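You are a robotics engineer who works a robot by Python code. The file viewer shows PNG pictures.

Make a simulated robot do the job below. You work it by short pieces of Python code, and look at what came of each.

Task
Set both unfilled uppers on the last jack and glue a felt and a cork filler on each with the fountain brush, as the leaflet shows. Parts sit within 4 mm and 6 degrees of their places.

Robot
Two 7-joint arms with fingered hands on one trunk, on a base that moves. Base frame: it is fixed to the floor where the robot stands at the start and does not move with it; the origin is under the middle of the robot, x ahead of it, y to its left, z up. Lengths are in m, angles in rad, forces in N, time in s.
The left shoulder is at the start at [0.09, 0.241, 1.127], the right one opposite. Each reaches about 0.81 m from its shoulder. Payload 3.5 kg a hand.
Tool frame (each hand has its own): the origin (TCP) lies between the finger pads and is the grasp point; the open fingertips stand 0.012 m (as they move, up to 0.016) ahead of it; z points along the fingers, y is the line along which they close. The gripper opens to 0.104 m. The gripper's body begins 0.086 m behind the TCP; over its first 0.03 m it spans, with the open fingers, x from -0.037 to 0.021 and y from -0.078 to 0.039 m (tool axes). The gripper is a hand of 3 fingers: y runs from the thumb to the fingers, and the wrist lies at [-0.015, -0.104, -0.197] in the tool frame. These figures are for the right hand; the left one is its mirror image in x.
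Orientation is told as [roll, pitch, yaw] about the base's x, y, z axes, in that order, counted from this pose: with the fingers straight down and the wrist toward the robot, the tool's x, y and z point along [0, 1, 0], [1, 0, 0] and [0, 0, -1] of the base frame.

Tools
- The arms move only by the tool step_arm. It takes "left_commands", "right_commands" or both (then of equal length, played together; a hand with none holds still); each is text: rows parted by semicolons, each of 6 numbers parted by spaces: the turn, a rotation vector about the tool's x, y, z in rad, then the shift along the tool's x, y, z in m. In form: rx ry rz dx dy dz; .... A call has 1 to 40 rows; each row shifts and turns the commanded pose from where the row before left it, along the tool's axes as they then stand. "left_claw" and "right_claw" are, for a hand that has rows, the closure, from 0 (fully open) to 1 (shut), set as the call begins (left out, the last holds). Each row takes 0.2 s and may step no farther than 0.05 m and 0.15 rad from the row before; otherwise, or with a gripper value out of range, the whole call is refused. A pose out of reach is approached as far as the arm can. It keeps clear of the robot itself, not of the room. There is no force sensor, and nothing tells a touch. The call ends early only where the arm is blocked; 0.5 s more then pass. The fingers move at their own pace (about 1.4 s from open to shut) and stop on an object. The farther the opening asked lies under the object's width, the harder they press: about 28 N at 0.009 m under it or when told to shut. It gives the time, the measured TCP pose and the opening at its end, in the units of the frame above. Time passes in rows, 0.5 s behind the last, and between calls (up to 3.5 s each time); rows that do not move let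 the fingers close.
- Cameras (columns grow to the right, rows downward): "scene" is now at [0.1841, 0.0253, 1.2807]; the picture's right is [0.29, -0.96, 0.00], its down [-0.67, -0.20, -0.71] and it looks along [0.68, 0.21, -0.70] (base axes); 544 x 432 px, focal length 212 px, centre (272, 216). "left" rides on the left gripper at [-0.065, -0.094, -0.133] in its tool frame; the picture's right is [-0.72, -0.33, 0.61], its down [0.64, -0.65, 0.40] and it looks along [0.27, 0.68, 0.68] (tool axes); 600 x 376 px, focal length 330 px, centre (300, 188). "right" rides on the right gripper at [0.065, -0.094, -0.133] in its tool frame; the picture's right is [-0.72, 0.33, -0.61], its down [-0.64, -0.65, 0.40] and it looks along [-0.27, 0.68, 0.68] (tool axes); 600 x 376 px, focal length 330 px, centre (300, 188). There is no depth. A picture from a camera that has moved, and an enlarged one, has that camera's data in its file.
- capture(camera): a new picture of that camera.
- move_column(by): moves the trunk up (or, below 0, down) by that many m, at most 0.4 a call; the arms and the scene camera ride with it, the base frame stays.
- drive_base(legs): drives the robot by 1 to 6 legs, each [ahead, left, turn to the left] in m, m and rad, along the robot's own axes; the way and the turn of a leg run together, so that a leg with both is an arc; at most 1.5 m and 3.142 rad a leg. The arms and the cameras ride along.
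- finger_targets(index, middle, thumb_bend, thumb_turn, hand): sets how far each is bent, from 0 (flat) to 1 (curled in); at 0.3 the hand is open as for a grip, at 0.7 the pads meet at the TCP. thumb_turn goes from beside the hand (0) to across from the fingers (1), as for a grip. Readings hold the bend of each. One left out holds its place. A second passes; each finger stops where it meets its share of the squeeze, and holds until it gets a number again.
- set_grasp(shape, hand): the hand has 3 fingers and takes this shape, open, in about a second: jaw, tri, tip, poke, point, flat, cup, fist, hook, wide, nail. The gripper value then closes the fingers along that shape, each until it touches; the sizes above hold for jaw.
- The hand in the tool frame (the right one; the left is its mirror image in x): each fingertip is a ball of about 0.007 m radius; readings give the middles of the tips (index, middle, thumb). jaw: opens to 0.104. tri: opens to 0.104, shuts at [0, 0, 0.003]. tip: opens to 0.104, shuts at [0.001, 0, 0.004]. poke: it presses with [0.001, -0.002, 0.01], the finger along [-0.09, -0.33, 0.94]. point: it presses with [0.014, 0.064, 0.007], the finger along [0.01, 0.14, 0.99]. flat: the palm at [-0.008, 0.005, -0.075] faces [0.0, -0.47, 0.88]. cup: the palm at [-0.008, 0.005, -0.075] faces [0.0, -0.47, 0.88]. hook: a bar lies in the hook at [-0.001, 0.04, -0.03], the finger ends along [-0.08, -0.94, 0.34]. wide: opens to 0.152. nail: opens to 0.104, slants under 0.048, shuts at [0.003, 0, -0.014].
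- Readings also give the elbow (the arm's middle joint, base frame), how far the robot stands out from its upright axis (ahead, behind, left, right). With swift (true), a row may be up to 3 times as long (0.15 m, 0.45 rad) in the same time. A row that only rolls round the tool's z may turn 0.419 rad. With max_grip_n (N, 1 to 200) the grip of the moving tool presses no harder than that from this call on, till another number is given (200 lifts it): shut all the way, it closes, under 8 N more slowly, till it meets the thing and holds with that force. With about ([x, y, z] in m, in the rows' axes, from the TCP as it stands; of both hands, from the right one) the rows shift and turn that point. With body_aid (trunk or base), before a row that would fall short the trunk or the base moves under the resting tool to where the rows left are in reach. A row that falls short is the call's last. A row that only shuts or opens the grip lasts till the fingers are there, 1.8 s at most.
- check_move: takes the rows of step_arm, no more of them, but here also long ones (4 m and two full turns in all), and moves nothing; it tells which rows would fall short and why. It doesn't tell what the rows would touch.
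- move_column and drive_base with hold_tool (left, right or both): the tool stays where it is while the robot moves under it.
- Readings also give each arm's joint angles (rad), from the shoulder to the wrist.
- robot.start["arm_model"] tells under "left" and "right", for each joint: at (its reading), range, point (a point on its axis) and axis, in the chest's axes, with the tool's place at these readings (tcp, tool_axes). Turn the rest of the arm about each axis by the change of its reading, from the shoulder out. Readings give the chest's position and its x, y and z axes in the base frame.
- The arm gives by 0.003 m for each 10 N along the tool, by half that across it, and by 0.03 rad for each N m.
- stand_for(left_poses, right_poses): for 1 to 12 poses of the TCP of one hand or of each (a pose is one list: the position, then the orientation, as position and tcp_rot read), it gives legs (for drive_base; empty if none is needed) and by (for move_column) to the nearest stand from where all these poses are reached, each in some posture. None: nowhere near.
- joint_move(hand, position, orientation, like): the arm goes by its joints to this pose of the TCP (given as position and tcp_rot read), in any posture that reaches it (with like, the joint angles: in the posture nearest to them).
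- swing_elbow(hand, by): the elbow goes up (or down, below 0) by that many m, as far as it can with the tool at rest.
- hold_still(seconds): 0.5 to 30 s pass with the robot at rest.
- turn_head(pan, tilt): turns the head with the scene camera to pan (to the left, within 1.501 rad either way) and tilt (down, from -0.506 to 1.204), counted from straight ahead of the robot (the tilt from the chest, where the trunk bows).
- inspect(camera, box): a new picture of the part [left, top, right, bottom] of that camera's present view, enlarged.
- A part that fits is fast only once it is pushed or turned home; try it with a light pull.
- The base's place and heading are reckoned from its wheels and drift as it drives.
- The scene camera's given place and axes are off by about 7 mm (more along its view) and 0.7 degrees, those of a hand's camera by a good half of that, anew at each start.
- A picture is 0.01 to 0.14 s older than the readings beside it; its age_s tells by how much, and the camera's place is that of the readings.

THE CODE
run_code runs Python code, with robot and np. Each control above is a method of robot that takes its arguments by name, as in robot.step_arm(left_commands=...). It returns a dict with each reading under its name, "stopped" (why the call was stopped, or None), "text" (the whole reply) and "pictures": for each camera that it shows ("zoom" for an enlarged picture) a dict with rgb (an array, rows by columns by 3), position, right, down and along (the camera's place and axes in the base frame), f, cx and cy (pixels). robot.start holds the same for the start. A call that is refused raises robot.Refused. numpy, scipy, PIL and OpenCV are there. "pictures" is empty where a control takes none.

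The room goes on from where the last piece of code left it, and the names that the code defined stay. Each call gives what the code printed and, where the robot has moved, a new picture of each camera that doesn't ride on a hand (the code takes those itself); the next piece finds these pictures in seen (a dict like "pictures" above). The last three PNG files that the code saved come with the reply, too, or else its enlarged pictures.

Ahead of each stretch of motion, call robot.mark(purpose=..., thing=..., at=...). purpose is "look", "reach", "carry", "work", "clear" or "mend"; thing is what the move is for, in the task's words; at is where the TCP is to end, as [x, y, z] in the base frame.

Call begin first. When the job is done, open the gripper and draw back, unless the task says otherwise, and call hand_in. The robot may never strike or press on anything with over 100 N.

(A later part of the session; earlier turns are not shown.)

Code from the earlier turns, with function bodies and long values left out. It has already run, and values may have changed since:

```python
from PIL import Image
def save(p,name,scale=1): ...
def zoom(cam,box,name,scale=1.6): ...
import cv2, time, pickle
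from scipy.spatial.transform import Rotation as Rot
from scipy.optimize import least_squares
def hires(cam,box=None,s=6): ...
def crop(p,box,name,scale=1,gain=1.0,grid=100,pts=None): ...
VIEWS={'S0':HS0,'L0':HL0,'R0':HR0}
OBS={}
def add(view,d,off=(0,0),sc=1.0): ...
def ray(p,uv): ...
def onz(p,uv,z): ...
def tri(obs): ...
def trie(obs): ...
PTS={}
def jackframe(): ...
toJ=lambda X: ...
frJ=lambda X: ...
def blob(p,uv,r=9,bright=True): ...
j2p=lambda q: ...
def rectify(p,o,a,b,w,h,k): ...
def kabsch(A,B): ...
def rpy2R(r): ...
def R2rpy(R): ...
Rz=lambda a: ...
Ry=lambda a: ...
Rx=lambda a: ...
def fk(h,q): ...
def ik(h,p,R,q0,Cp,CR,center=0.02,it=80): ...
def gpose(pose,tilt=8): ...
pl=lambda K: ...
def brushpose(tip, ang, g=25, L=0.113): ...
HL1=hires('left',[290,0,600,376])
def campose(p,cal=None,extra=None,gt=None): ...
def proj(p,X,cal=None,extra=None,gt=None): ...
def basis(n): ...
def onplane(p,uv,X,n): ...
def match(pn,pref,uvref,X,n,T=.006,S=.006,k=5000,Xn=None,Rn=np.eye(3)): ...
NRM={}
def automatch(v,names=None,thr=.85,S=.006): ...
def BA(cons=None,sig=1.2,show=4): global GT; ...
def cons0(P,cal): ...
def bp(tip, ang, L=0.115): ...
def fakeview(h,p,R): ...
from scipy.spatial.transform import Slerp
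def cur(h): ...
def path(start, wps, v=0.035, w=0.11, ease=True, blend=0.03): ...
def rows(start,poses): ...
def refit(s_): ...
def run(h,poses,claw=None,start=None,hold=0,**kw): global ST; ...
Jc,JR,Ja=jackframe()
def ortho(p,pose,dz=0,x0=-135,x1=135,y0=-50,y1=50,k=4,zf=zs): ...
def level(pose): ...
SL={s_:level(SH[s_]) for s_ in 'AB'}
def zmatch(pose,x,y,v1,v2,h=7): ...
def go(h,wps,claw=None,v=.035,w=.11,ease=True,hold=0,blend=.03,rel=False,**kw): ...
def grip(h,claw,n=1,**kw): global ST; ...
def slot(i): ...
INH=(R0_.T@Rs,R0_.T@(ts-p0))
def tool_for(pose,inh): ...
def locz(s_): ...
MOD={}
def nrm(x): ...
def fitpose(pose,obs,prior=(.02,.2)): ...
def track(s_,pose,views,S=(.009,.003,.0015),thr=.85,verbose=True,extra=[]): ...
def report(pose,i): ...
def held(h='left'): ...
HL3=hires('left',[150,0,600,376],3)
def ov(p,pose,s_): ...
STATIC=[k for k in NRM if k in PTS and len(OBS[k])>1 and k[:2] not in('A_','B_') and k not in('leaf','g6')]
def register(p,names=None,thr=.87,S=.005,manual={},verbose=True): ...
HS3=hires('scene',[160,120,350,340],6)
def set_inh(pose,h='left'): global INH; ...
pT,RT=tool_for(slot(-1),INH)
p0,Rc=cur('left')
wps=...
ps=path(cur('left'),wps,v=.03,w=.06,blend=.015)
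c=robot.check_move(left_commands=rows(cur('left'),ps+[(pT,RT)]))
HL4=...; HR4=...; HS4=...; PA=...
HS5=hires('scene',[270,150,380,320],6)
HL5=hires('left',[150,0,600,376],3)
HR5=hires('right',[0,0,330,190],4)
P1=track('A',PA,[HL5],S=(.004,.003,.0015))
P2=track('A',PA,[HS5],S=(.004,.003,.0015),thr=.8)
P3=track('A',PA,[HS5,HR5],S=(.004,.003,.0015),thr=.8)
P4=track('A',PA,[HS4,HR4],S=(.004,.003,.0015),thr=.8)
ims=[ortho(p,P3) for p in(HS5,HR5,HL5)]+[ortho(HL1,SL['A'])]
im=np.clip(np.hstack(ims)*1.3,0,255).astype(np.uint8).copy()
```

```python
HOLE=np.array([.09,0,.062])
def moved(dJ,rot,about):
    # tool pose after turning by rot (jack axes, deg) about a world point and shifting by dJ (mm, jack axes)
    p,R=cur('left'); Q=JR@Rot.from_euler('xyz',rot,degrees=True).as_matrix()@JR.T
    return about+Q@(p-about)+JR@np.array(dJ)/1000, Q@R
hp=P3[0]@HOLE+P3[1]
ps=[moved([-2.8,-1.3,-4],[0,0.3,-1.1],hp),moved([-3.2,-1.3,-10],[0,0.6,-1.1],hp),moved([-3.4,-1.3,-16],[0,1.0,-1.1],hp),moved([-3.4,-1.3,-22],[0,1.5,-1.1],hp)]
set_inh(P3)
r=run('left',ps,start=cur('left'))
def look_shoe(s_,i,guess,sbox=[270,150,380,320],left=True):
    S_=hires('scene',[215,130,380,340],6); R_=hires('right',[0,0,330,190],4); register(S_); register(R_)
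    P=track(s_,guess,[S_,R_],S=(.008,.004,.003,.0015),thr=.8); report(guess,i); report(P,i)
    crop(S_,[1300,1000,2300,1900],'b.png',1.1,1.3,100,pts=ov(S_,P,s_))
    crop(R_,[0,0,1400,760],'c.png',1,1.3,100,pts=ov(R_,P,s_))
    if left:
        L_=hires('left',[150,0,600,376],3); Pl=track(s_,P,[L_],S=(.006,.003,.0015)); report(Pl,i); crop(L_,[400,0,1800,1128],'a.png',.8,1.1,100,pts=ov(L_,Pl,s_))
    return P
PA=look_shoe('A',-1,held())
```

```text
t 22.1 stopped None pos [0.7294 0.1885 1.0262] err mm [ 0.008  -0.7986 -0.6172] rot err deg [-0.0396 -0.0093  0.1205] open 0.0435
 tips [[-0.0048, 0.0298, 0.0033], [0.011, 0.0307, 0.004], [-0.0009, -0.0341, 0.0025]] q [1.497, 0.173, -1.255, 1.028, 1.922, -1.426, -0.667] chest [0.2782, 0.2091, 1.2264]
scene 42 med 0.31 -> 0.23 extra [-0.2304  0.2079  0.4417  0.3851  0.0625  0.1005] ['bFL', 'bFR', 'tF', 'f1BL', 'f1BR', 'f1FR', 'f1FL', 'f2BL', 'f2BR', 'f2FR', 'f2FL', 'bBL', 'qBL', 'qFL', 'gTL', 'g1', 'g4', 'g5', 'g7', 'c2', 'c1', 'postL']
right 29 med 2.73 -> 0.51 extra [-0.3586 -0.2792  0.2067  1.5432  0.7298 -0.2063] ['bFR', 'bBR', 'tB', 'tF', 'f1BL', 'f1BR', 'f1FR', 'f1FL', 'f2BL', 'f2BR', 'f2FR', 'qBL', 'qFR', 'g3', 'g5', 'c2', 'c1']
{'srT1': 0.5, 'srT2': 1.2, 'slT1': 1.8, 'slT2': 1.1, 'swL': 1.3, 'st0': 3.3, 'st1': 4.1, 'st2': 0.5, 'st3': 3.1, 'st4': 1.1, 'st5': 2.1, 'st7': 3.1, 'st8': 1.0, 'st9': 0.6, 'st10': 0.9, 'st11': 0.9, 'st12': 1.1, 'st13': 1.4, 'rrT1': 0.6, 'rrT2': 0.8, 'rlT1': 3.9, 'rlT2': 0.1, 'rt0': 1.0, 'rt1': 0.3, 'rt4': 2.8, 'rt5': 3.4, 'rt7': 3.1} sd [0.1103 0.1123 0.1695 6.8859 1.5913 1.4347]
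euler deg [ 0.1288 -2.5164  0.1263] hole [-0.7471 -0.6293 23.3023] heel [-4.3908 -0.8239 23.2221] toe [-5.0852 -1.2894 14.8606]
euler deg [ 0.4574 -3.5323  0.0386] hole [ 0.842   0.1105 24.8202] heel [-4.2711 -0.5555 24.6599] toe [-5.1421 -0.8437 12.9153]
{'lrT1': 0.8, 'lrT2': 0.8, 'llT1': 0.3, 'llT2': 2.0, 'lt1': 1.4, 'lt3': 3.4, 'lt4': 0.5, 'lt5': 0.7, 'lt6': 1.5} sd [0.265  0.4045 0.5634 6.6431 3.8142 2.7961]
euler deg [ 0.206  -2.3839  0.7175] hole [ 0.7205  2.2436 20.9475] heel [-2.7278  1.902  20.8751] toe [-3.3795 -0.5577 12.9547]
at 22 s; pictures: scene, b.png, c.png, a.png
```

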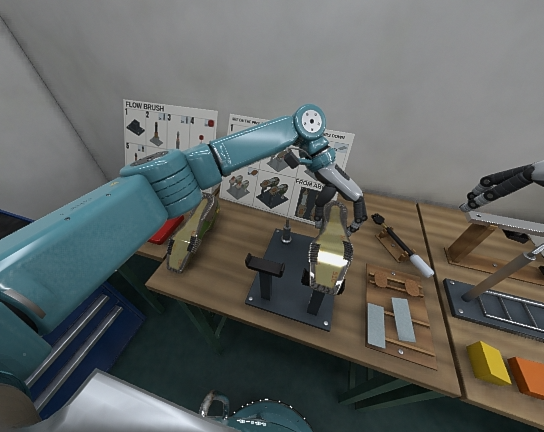

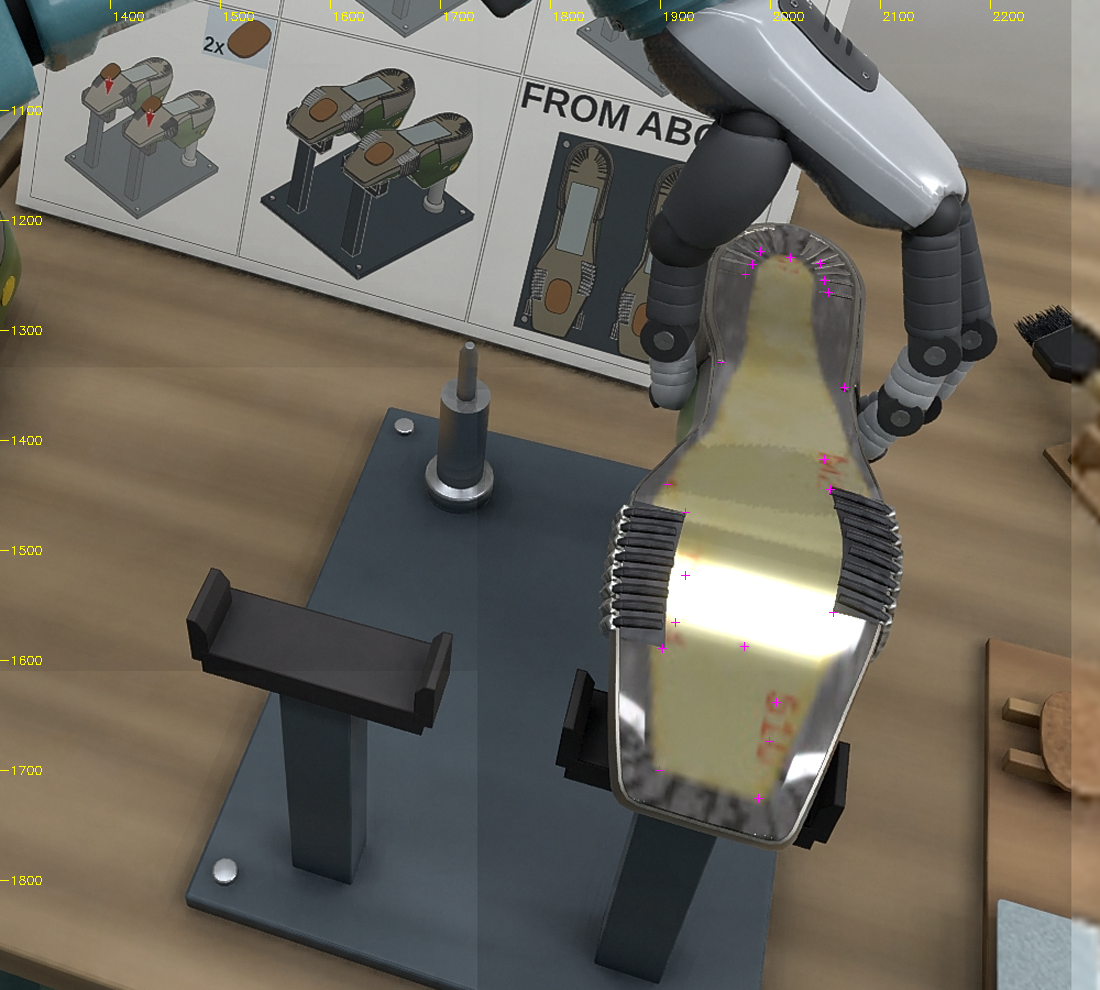

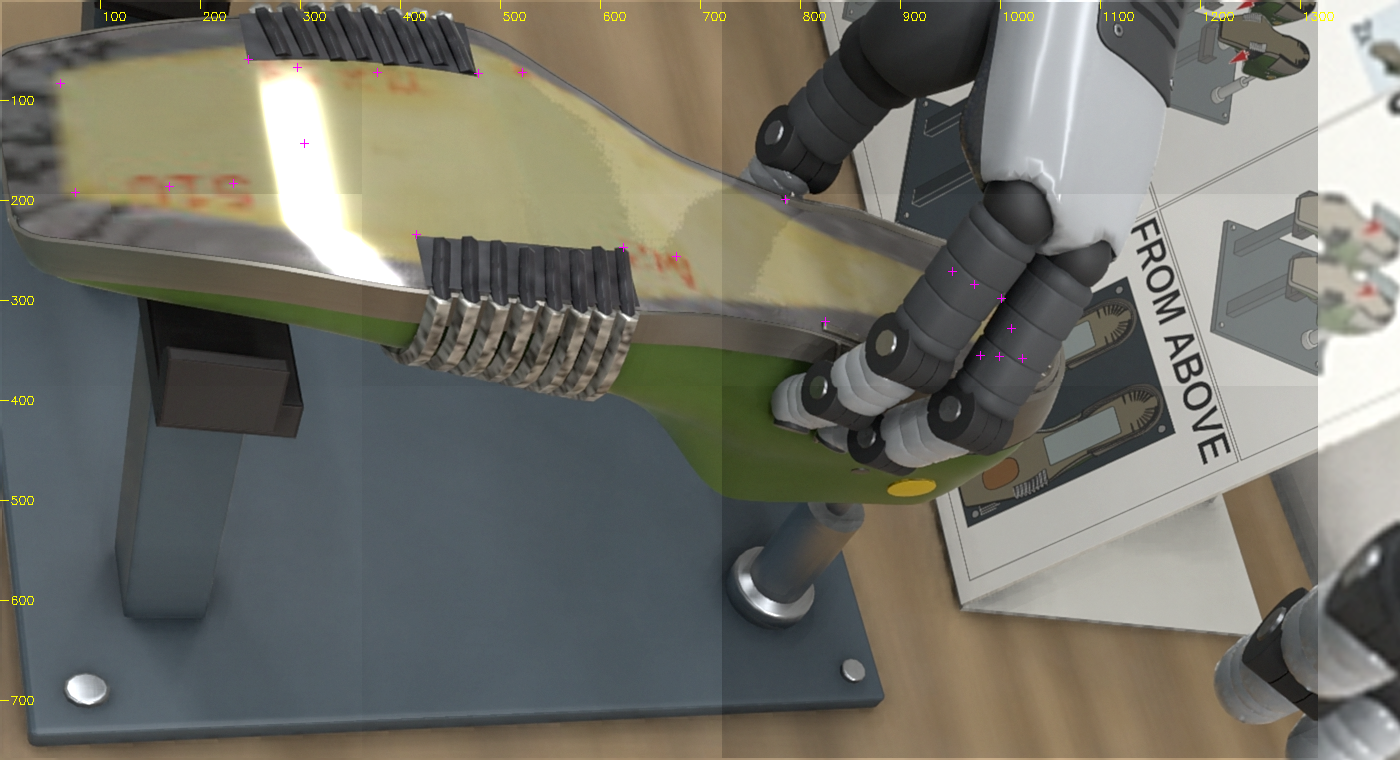

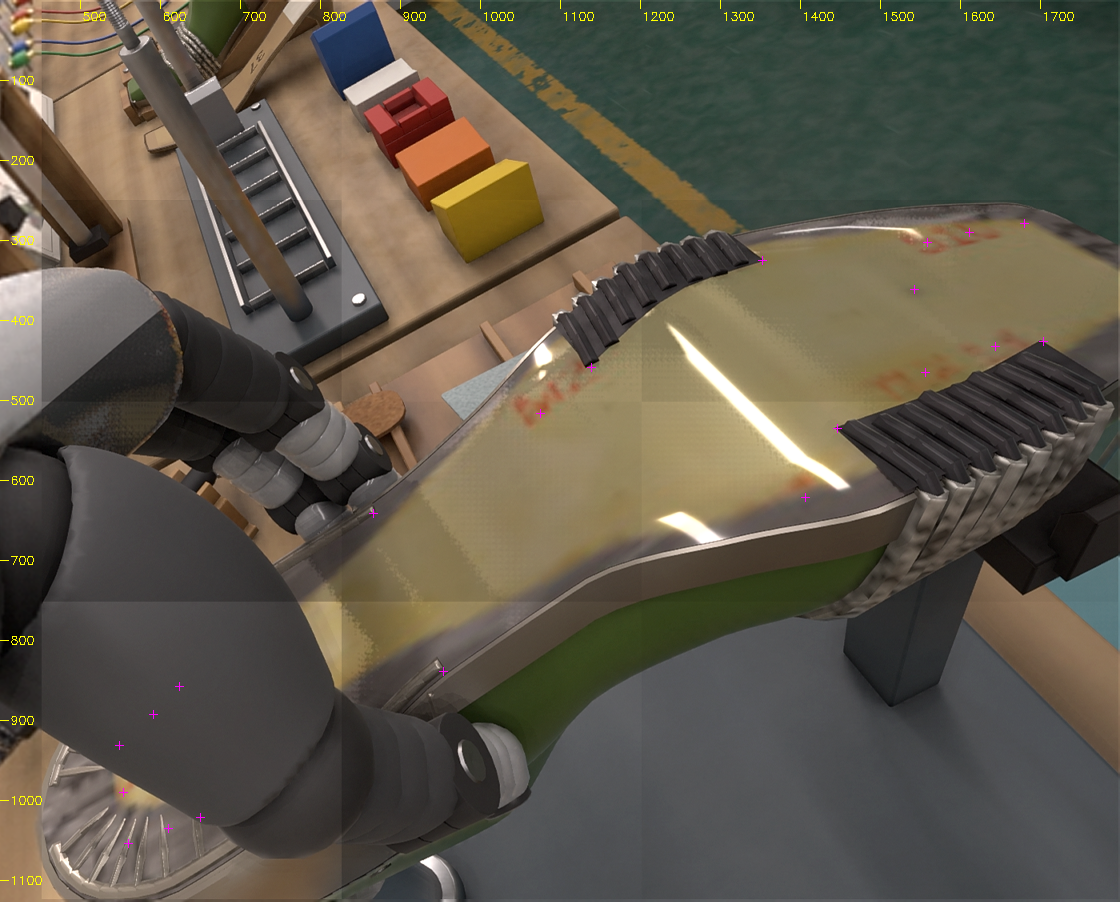

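```python
hp=PA[0]@HOLE+PA[1]; set_inh(PA)
ps=[moved([-.6,0,-4],[0,1.6,0],hp),moved([-.8,0,-10],[0,3.0,0],hp),moved([-.8,0,-16],[0,3.6,0],hp),moved([-.8,0,-21],[0,3.6,0],hp),moved([-.8,0,-25],[0,3.6,0],hp)]
r=run('left',ps,start=cur('left'))
PA=look_shoe('A',-1,held())
```

```text
t 23.5 stopped None pos [0.7339 0.189  1.0049] err mm [ 0.4529  0.5829 -0.0735] rot err deg [-0.1495 -0.1033  0.1017] open 0.043
 tips [[-0.0059, 0.0296, 0.004], [0.011, 0.0307, 0.004], [0.0007, -0.0335, 0.0029]] q [1.47, 0.112, -1.25, 0.876, 1.936, -1.468, -0.742] chest [0.2779, 0.2091, 1.2264]
scene 39 med 0.22 -> 0.24 extra [-0.2049  0.1555  0.3045  0.2204  0.2097  0.0436] ['bFL', 'bFR', 'tF', 'f1BL', 'f1BR', 'f1FR', 'f1FL', 'f2BL', 'f2BR', 'f2FR', 'f2FL', 'bBL', 'qBL', 'qFL', 'gTL', 'g1', 'g5', 'g7', 'c2', 'c1', 'postL']
right 27 med 2.34 -> 0.41 extra [-0.2992 -0.1629  0.2451  1.4239  0.8182 -0.1879] ['bFR', 'bBR', 'tB', 'tF', 'f1BL', 'f1BR', 'f1FR', 'f1FL', 'f2BL', 'f2BR', 'f2FR', 'g3', 'g5', 'c2', 'c1']
{'srT1': 0.8, 'srT2': 1.7, 'slT1': 0.7, 'swL': 1.1, 'st3': 1.9, 'st4': 1.0, 'st5': 0.9, 'st8': 1.5, 'st9': 0.8, 'st10': 0.6, 'st11': 0.9, 'st12': 0.7, 'st13': 1.3, 'rrT1': 0.7, 'rrT2': 0.9, 'rlT1': 2.8, 'rlT2': 0.9, 'rt0': 2.0, 'rt1': 1.8, 'rt3': 0.1, 'rt4': 2.6, 'rt5': 1.8, 'rt6': 0.6, 'rt7': 2.9} sd [0.1021 0.1226 0.1813 7.0918 1.699  1.6935]
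euler deg [ 0.3123 -0.0384  0.1402] hole [ 0.6204  0.6019 -0.1593] heel [ 0.5659  0.1494 -0.1606] toe [ 0.5534 -0.4247 -0.2882]
euler deg [ 0.0653 -0.9119 -0.6478] hole [ 1.908  -1.228   1.4079] heel [ 0.5861 -1.3077  1.3973] toe [ 0.3037  0.821  -1.6292]
{'lrT1': 0.6, 'lrT2': 0.5, 'llT1': 0.8, 'llT2': 2.1, 'ldot': 2.6, 'lt2': 0.8, 'lt3': 1.9, 'lt4': 0.6, 'lt5': 2.9, 'lt6': 3.0} sd [ 0.3218  0.5111  0.6705 10.125   5.356   4.6044]
euler deg [ 0.7772 -0.457  -0.2034] hole [ 3.3974  3.0635 -1.5   ] heel [ 2.7315  1.9401 -1.5102] toe [ 2.5782  2.3438 -3.0281]
at 24 s; pictures: scene, b.png, c.png, a.png
```

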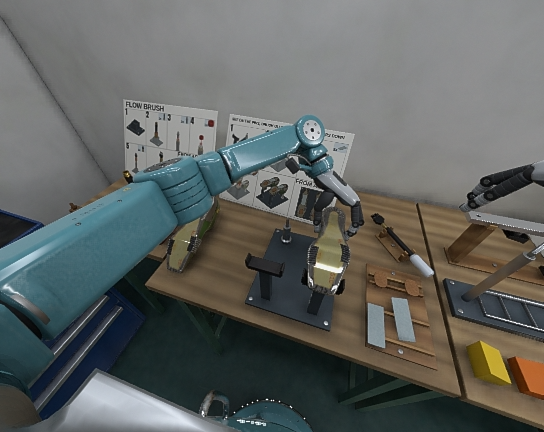

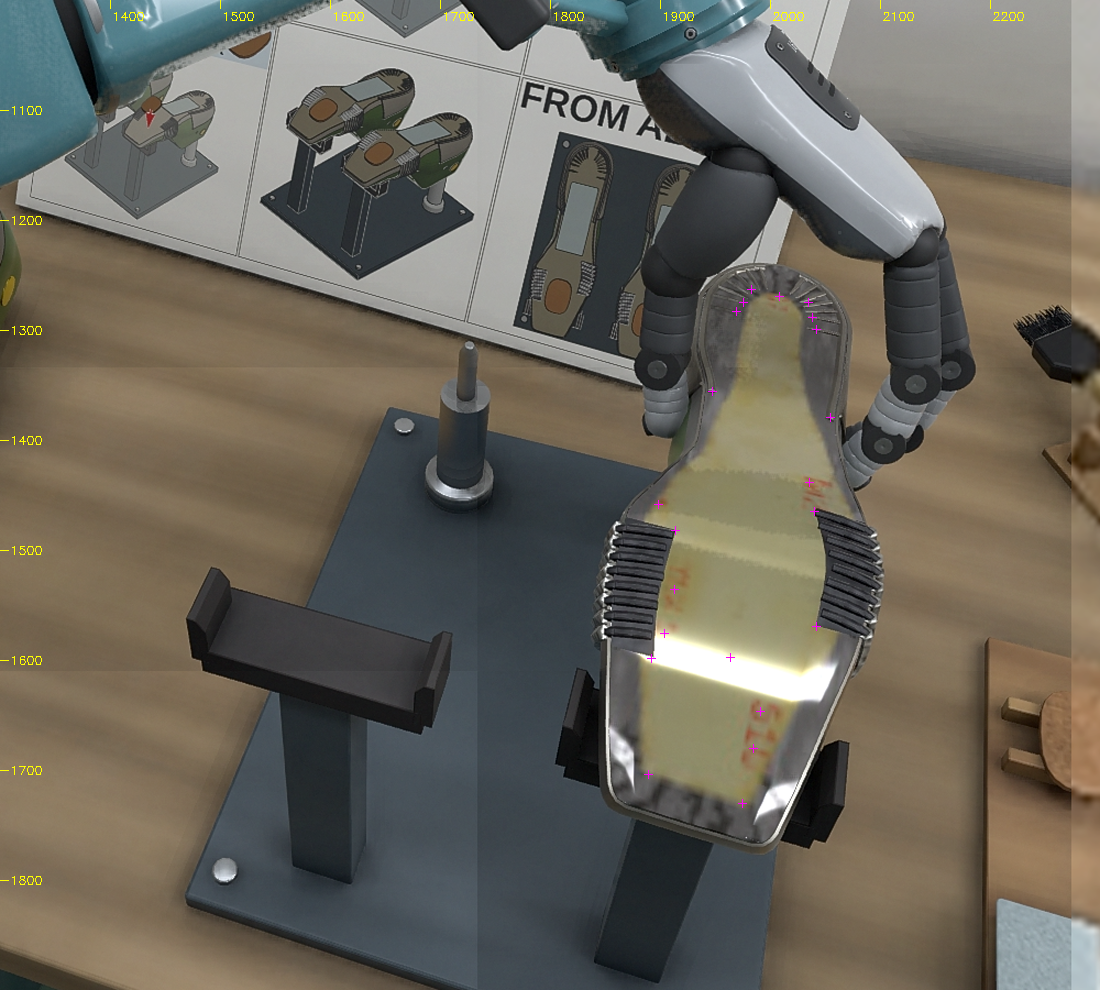

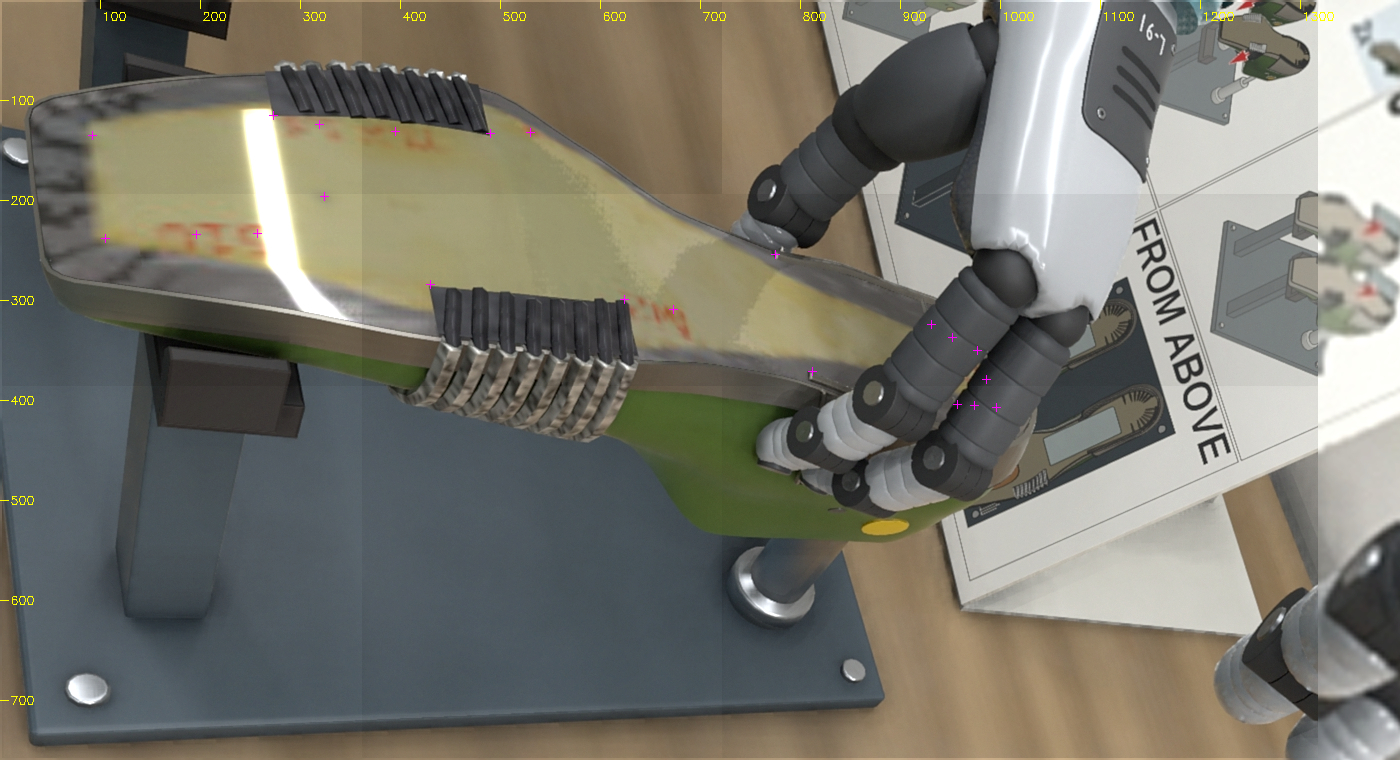

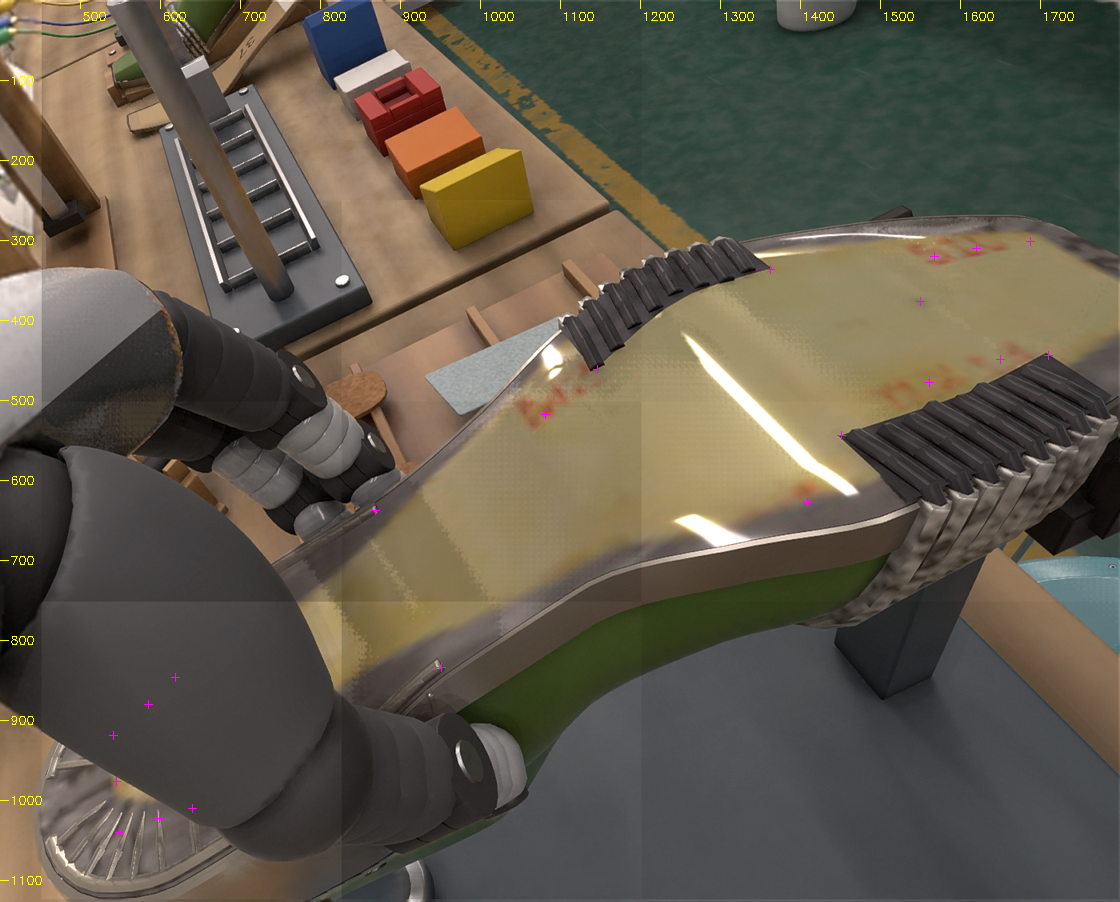

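```python
p,R=cur('left')
r=run('left',[(p+[0,0,-.003],R)],start=(p,R))
robot.mark(purpose='clear',thing='first unfilled upper',at=(p+[0,0,.07]).tolist())
r=grip('left',0.18)
GP=np.array([.016,-.0025,.142]); pB,RB=gpose(SL['B'],10); print(pB)
robot.mark(purpose='reach',thing='second unfilled upper',at=pB.tolist())
p,R=cur('left')
r=go('left',[(p+[0,0,.075],R),(np.array([p[0],.36,1.085]),Slerp([0,1],Rot.from_matrix([R,RB]))(.35).as_matrix()),(pB+[0,-.01,.11],RB),(pB+[0,0,.06],RB)],v=.04,blend=.02)
S_=hires('scene',[160,130,380,340],6); R_=hires('right',[0,0,330,190],4); register(S_); register(R_)
PA=track('A',PA,[S_,R_],S=(.004,.003,.0015),thr=.8); report(PA,-1)
L_=hires('left',[150,0,600,376],3); register(L_)
PB=track('B',SL['B'],[L_],S=(.004,.002)); print((PB[0]@GP+PB[1]-pB)*1000)
crop(L_,[400,0,1800,1128],'a.png',.8,1.1,100,pts=ov(L_,SL['B'],'B')); crop(S_,[1300,1000,2300,1900],'b.png',1.1,1.3,100,pts=ov(S_,PA,'A'));crop(R_,[0,0,1400,760],'c.png',1,1.3,100,pts=ov(R_,PA,'A'))
```

```text
t 23.9 stopped None pos [0.7339 0.189  1.0046] err mm [0.  0.  2.7] rot err deg [-0.0589 -0.1713  0.0011] open 0.0433
 tips [[-0.0059, 0.0296, 0.004], [0.011, 0.0307, 0.004], [0.0007, -0.0335, 0.0029]] q [1.468, 0.112, -1.25, 0.876, 1.934, -1.466, -0.742] chest [0.2777, 0.2093, 1.2265]
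t 25.4 None pos [0.7342, 0.1893, 1.0035] [-0.385, -0.005, -1.58] open 0.0854 tips [[-0.0065, 0.0494, 0.0039], [0.0108, 0.0501, 0.0039], [-0.0006, -0.051, 0.0025]] [0.37, 0.37, 0.38, 0.98]
[0.7333 0.5742 0.9116]
t 28.6 stopped None pos [0.7313 0.5736 0.9711] err mm [-1.9914 -0.6188 -0.4892] rot err deg [-0.0034 -0.1885 -0.0408] open 0.0854
 tips [[-0.0065, 0.0494, 0.0039], [0.0108, 0.0501, 0.0039], [-0.0006, -0.051, 0.0025]] q [1.131, 1.206, -1.042, 1.517, 1.986, -1.197, -1.541] chest [0.2759, 0.2086, 1.2291]
scene 62 med 0.13 -> 0.17 extra [-0.1495  0.2302  0.3933  0.399   0.1327  0.0087] ['bFL', 'bFR', 'tF', 'f1BL', 'f1BR', 'f1FR', 'f1FL', 'f2BL', 'f2BR', 'f2FR', 'f2FL', 'bBL', 'qBL', 'qBR', 'qFL', 'gTL', 'g1', 'g2', 'g3', 'g4', 'g5', 'g7', 'c2', 'c1', 'postL']
right 39 med 2.16 -> 0.3 extra [-0.4859 -0.1151  0.1831  1.3992  1.0932 -0.3672] ['bFR', 'bBR', 'tB', 'tF', 'f1BL', 'f1BR', 'f1FR', 'f1FL', 'f2BL', 'f2BR', 'f2FR', 'qBL', 'qFR', 'g3', 'g5', 'c2', 'c1', 'postL']
{'srT1': 0.6, 'srT2': 1.8, 'slT1': 1.1, 'st3': 1.7, 'st4': 1.6, 'st5': 1.2, 'st7': 2.6, 'st8': 1.7, 'st10': 1.0, 'st12': 1.2, 'rrT1': 0.5, 'rrT2': 0.5, 'rlT1': 3.2, 'rlT2': 0.6, 'rt0': 1.1, 'rt1': 1.6, 'rt3': 0.3, 'rt4': 1.6, 'rt5': 2.7, 'rt6': 1.0, 'rt7': 1.3, 'rt8': 0.7, 'rt9': 1.3, 'rt10': 0.3, 'rt12': 1.0, 'rt14': 1.2} sd [0.0973 0.1301 0.1721 6.3561 1.7111 1.5232]
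euler deg [-0.0093 -0.8483 -0.4665] hole [ 1.6291 -0.7049  1.1601] heel [ 0.4005 -0.6815  1.151 ] toe [ 0.1316  0.871  -1.664 ]
left 4 med 2.43 -> 0.54 extra [-0.097   0.1565 -0.7702  0.3306 -0.7388  0.0253] ['tB', 'g4']
{'lrT2': 0.3, 'llT1': 1.6, 'llT2': 0.5, 'ldot': 1.5, 'lt1': 0.8, 'lt2': 3.2, 'lt4': 0.2, 'lt5': 0.9, 'lt6': 2.9} sd [0.188  0.4266 0.7875 8.452  5.3335 5.0253]
[0.3654 0.167  0.157 ]
at 29 s; pictures: scene, a.png, b.png, c.png
```

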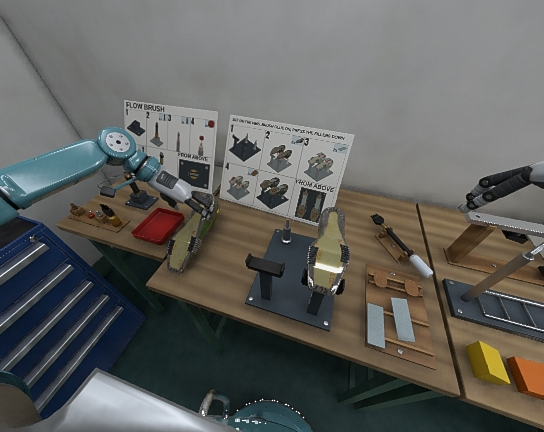

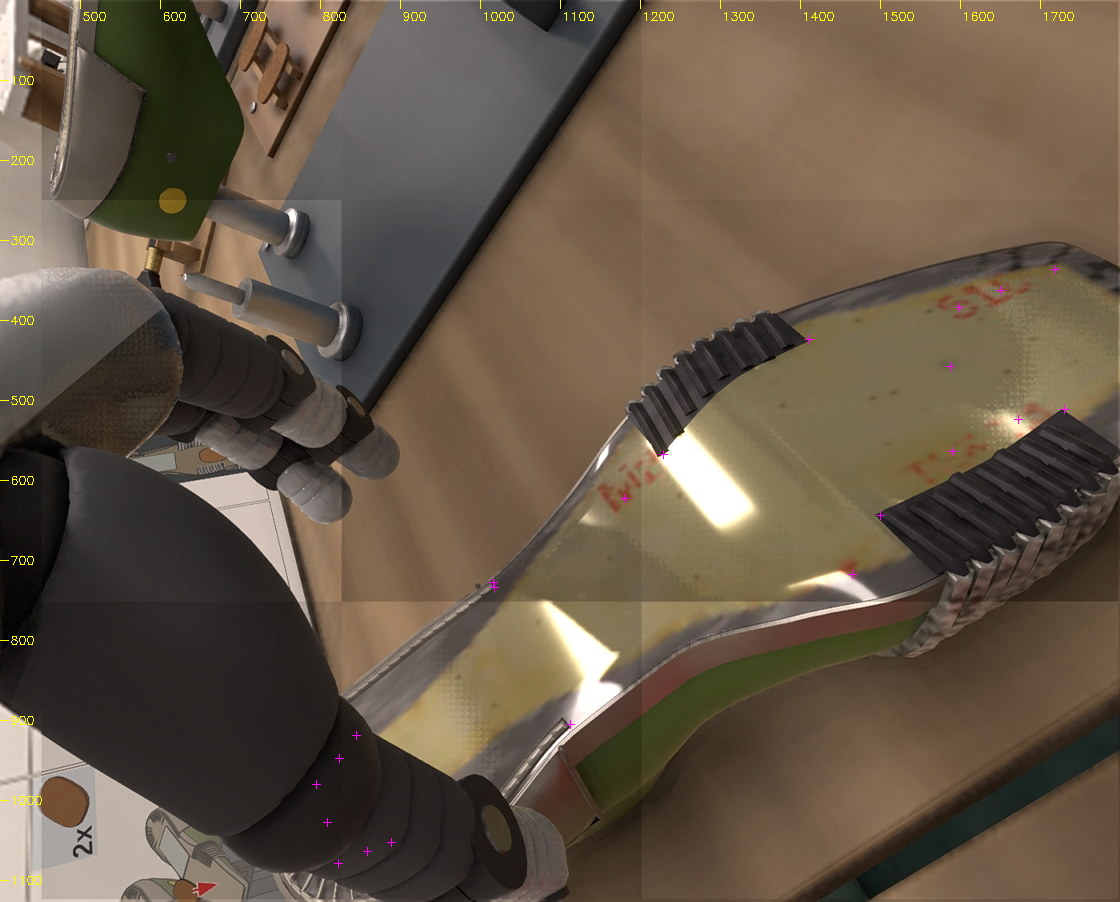

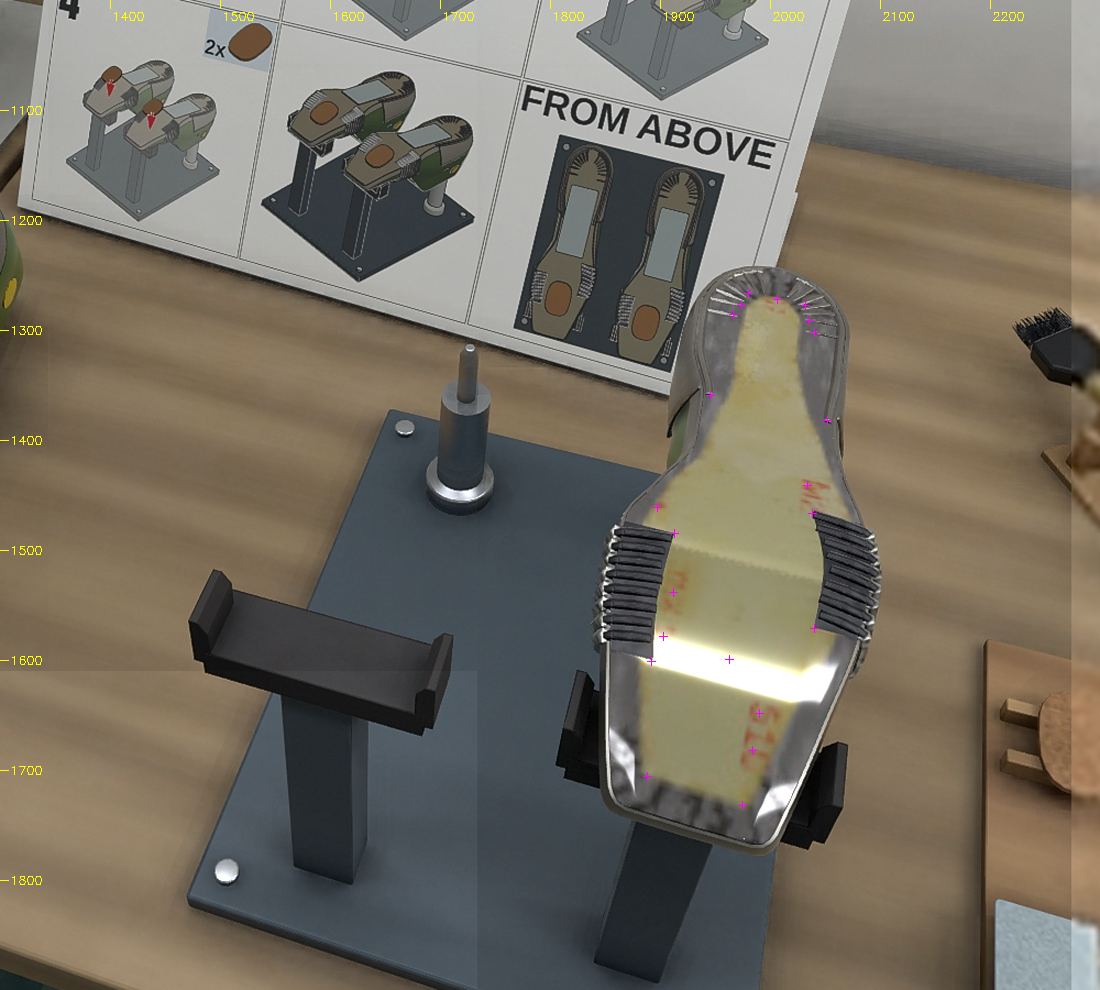

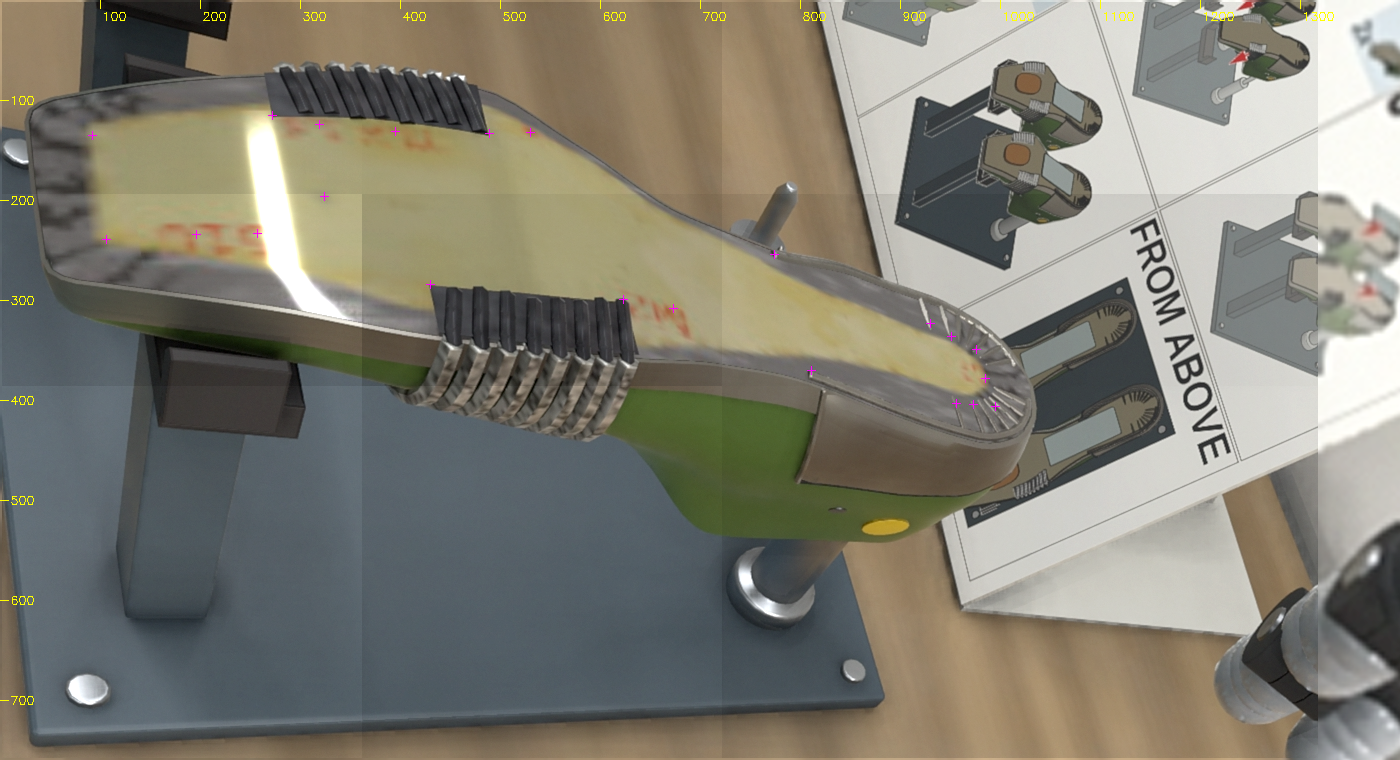

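```python
PA_fin=PA
robot.mark(purpose='reach',thing='second unfilled upper',at=pB.tolist())
r=go('left',[(pB,RB)],v=.03)
if not r['stopped'] and np.linalg.norm(cur('left')[0]-pB)<.003:
    r=grip('left',1.0)
S_=hires('scene',[150,130,300,310],6); register(S_); L_=hires('left',[150,0,600,376],3)
PB=track('B',SL['B'],[L_,S_],S=(.006,.003,.002),thr=.8); print((PB[0]@GP+PB[1]-pB)*1000,np.degrees(Rot.from_matrix(SL['B'][0].T@PB[0]).as_rotvec()))
crop(L_,[400,0,1800,1128],'a.png',.8,1.1,100,pts=ov(L_,PB,'B')); crop(S_,[800,950,1600,1750],'b.png',1.2,1.3,100,pts=ov(S_,PB,'B'))
```

```text
t 29.7 stopped None pos [0.7353 0.5751 0.9135] err mm [2.0086 0.8812 1.9108] rot err deg [-0.0023 -0.1312  0.0165] open 0.0854
 tips [[-0.0065, 0.0494, 0.0039], [0.0108, 0.0501, 0.0039], [-0.0006, -0.051, 0.0025]] q [1.025, 1.15, -1.054, 1.426, 1.981, -1.115, -1.653] chest [0.2761, 0.2086, 1.229]
t 31.5 None pos [0.7349, 0.5755, 0.9133] [0.286, 0.002, -1.588] open 0.0566 tips [[-0.0068, 0.0369, 0.0045], [0.0105, 0.0359, 0.0046], [-0.0001, -0.0341, 0.0037]] [0.46, 0.48, 0.49, 1.0]
scene 59 med 0.27 -> 0.19 extra [-0.0461  0.1739  0.4114  0.4108  0.1574 -0.0457] ['bFL', 'bFR', 'tF', 'f1BL', 'f1BR', 'f1FR', 'f1FL', 'f2BL', 'f2BR', 'f2FR', 'f2FL', 'bBL', 'qBL', 'qBR', 'qFL', 'gTL', 'g1', 'g2', 'g3', 'g4', 'g5', 'g7', 'c2', 'c1', 'postL']
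{'lrT1': 5.4, 'lrT2': 2.5, 'llT1': 2.0, 'llT2': 0.5, 'ldot': 1.7, 'lt1': 4.0, 'lt2': 3.2, 'lt3': 1.7, 'lt5': 2.9, 'lt6': 1.8, 'lt7': 6.2, 'lt8': 2.0, 'lt9': 3.5, 'lt11': 8.0, 'srT1': 0.4, 'srT2': 0.1, 'slT1': 0.6, 'slT2': 0.7, 'sdot': 0.6, 'st0': 0.9, 'st1': 0.5, 'st2': 0.1, 'st3': 0.4, 'st4': 0.5, 'st5': 0.4, 'st6': 0.6, 'st7': 0.5, 'st8': 2.1, 'st9': 2.1, 'st10': 2.1, 'st11': 2.0, 'st12': 1.7, 'st13': 2.5, 'st14': 1.6} sd [0.1312 0.1372 0.2493 7.7587 3.1107 3.0086]
[-0.1102 -0.7711  0.9601] [-0.3647 -0.3463 -0.1277]
at 31 s; pictures: scene, a.png, b.png
```

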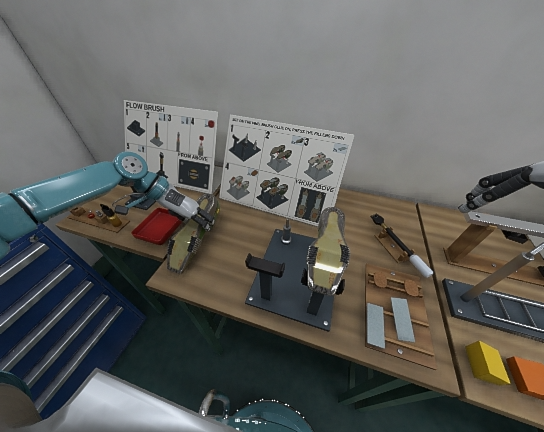

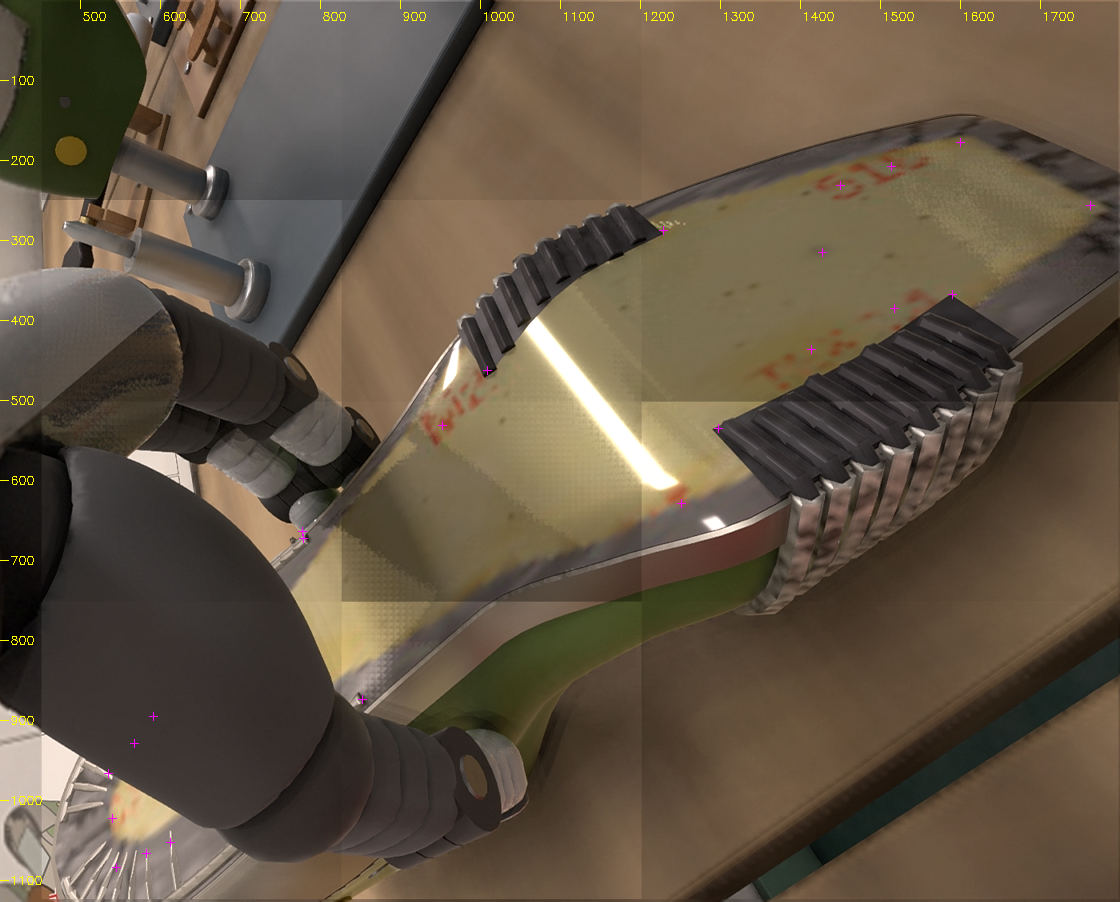

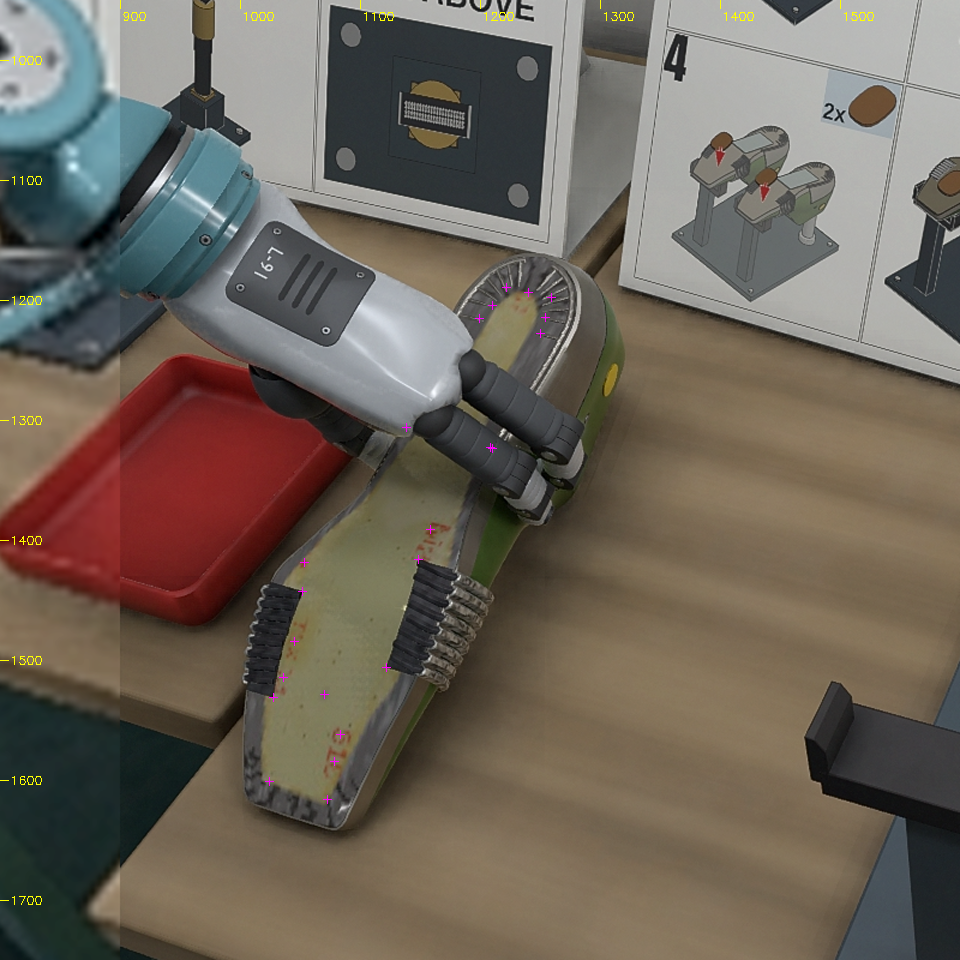

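```python
set_inh(SL['B']); pT,RT=tool_for(slot(1),INH); print(pT,R2rpy(RT))
p0,Rc=cur('left'); sl=Slerp([0,1],Rot.from_matrix([Rc,RT]))
wps=[(p0+[0,0,.045],sl(.15).as_matrix()),(np.array([pT[0],.47,pT[2]+.06]),sl(.95).as_matrix()),(pT+[0,0.02,.064],RT),(pT+[0,0,.048],RT)]
ps=path(cur('left'),wps,v=.03,w=.08,blend=.015); print(len(ps))
c=robot.check_move(left_commands=rows(cur('left'),ps+[(pT,RT)])); print(c['text'])
def look_shoe(s_,i,guess,S=(.008,.004,.003,.0015)):
    global S_,R_,L_
    S_=hires('scene',[200,130,380,340],6); R_=hires('right',[0,0,330,190],4); register(S_); register(R_); L_=hires('left',[150,0,600,376],3); register(L_)
    report(guess,i)
    Pl=track(s_,guess,[L_],S=(.012,.006,.003,.0015)); report(Pl,i)
    P=track(s_,Pl,[S_,R_],S=S,thr=.8); report(P,i)
    crop(S_,[1300,1000,2300,1900],'b.png',1.1,1.3,100,pts=ov(S_,P,s_))
    crop(R_,[0,0,1400,760],'c.png',1,1.3,100,pts=ov(R_,P,s_))
    crop(L_,[400,0,1800,1128],'a.png',.8,1.1,100,pts=ov(L_,Pl,s_))
    return P,Pl
if c['text'].startswith('every row'):
    robot.mark(purpose='carry',thing='second unfilled upper',at=pT.tolist())
    r=run('left',ps,start=cur('left'))
    PB,PBl=look_shoe('B',1,held())
```

```text
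[0.7217 0.3085 1.007 ] [-0.1712  0.0019 -1.5919]
14
every row is in reach
left fingertips at the last pose, as now bent (base frame): [[0.715, 0.271, 1.003], [0.731, 0.272, 1.0], [0.722, 0.342, 1.003]]
t 34.7 stopped None pos [0.7219 0.3083 1.0545] err mm [ 0.2461 -0.2334 -0.4695] rot err deg [0.239  0.2679 0.1672] open 0.0
 tips [[-0.0061, 0.0056, 0.0039], [0.0066, 0.0017, 0.0029], [-0.0011, -0.0012, 0.0017]] q [1.489, 0.56, -1.192, 1.417, 1.915, -1.449, -0.693] chest [0.276, 0.2086, 1.2294]
scene 38 med 0.17 -> 0.22 extra [-0.1159  0.0845  0.3985  0.2551  0.1073  0.1677] ['bFL', 'bFR', 'tF', 'f1BL', 'f1BR', 'f1FR', 'f1FL', 'f2BL', 'f2BR', 'f2FR', 'f2FL', 'bBL', 'qBR', 'qFL', 'g3', 'g4', 'c2', 'c1', 'postL']
right 39 med 2.27 -> 0.31 extra [-0.4613 -0.1708  0.1586  1.3953  1.0938 -0.4589] ['bFR', 'bBR', 'tB', 'tF', 'f1BL', 'f1BR', 'f1FR', 'f1FL', 'f2BL', 'f2BR', 'f2FR', 'qBL', 'qFR', 'g3', 'g5', 'c2', 'c1', 'postL']
left 8 med 2.71 -> 0.23 extra [-0.1405 -0.8588 -0.7088  0.3485 -0.4945  0.0401] ['bFL', 'qBR', 'qFR', 'g8']
euler deg [0.2339 0.2724 0.1677] hole [-0.1391  0.3107 47.1954] heel [ 0.2565 -0.0269 47.1938] toe [ 0.3548 -0.6644 48.0968]
{} sd [ 20.  20.  20. 200. 200. 200.]
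euler deg [0.2339 0.2724 0.1677] hole [-0.1391  0.3107 47.1954] heel [ 0.2565 -0.0269 47.1938] toe [ 0.3548 -0.6644 48.0968]
{'st9': 0.0, 'st13': 0.0} sd [ 15.5615   7.2729  14.0255 180.5563  70.4803  87.5072]
euler deg [3.7477 5.545  3.346 ] hole [-3.5823  3.7432 42.411 ] heel [ 4.7237 -1.2055 41.8459] toe [  7.9366 -13.4354  60.0691]
at 35 s; pictures: scene, b.png, c.png, a.png
```

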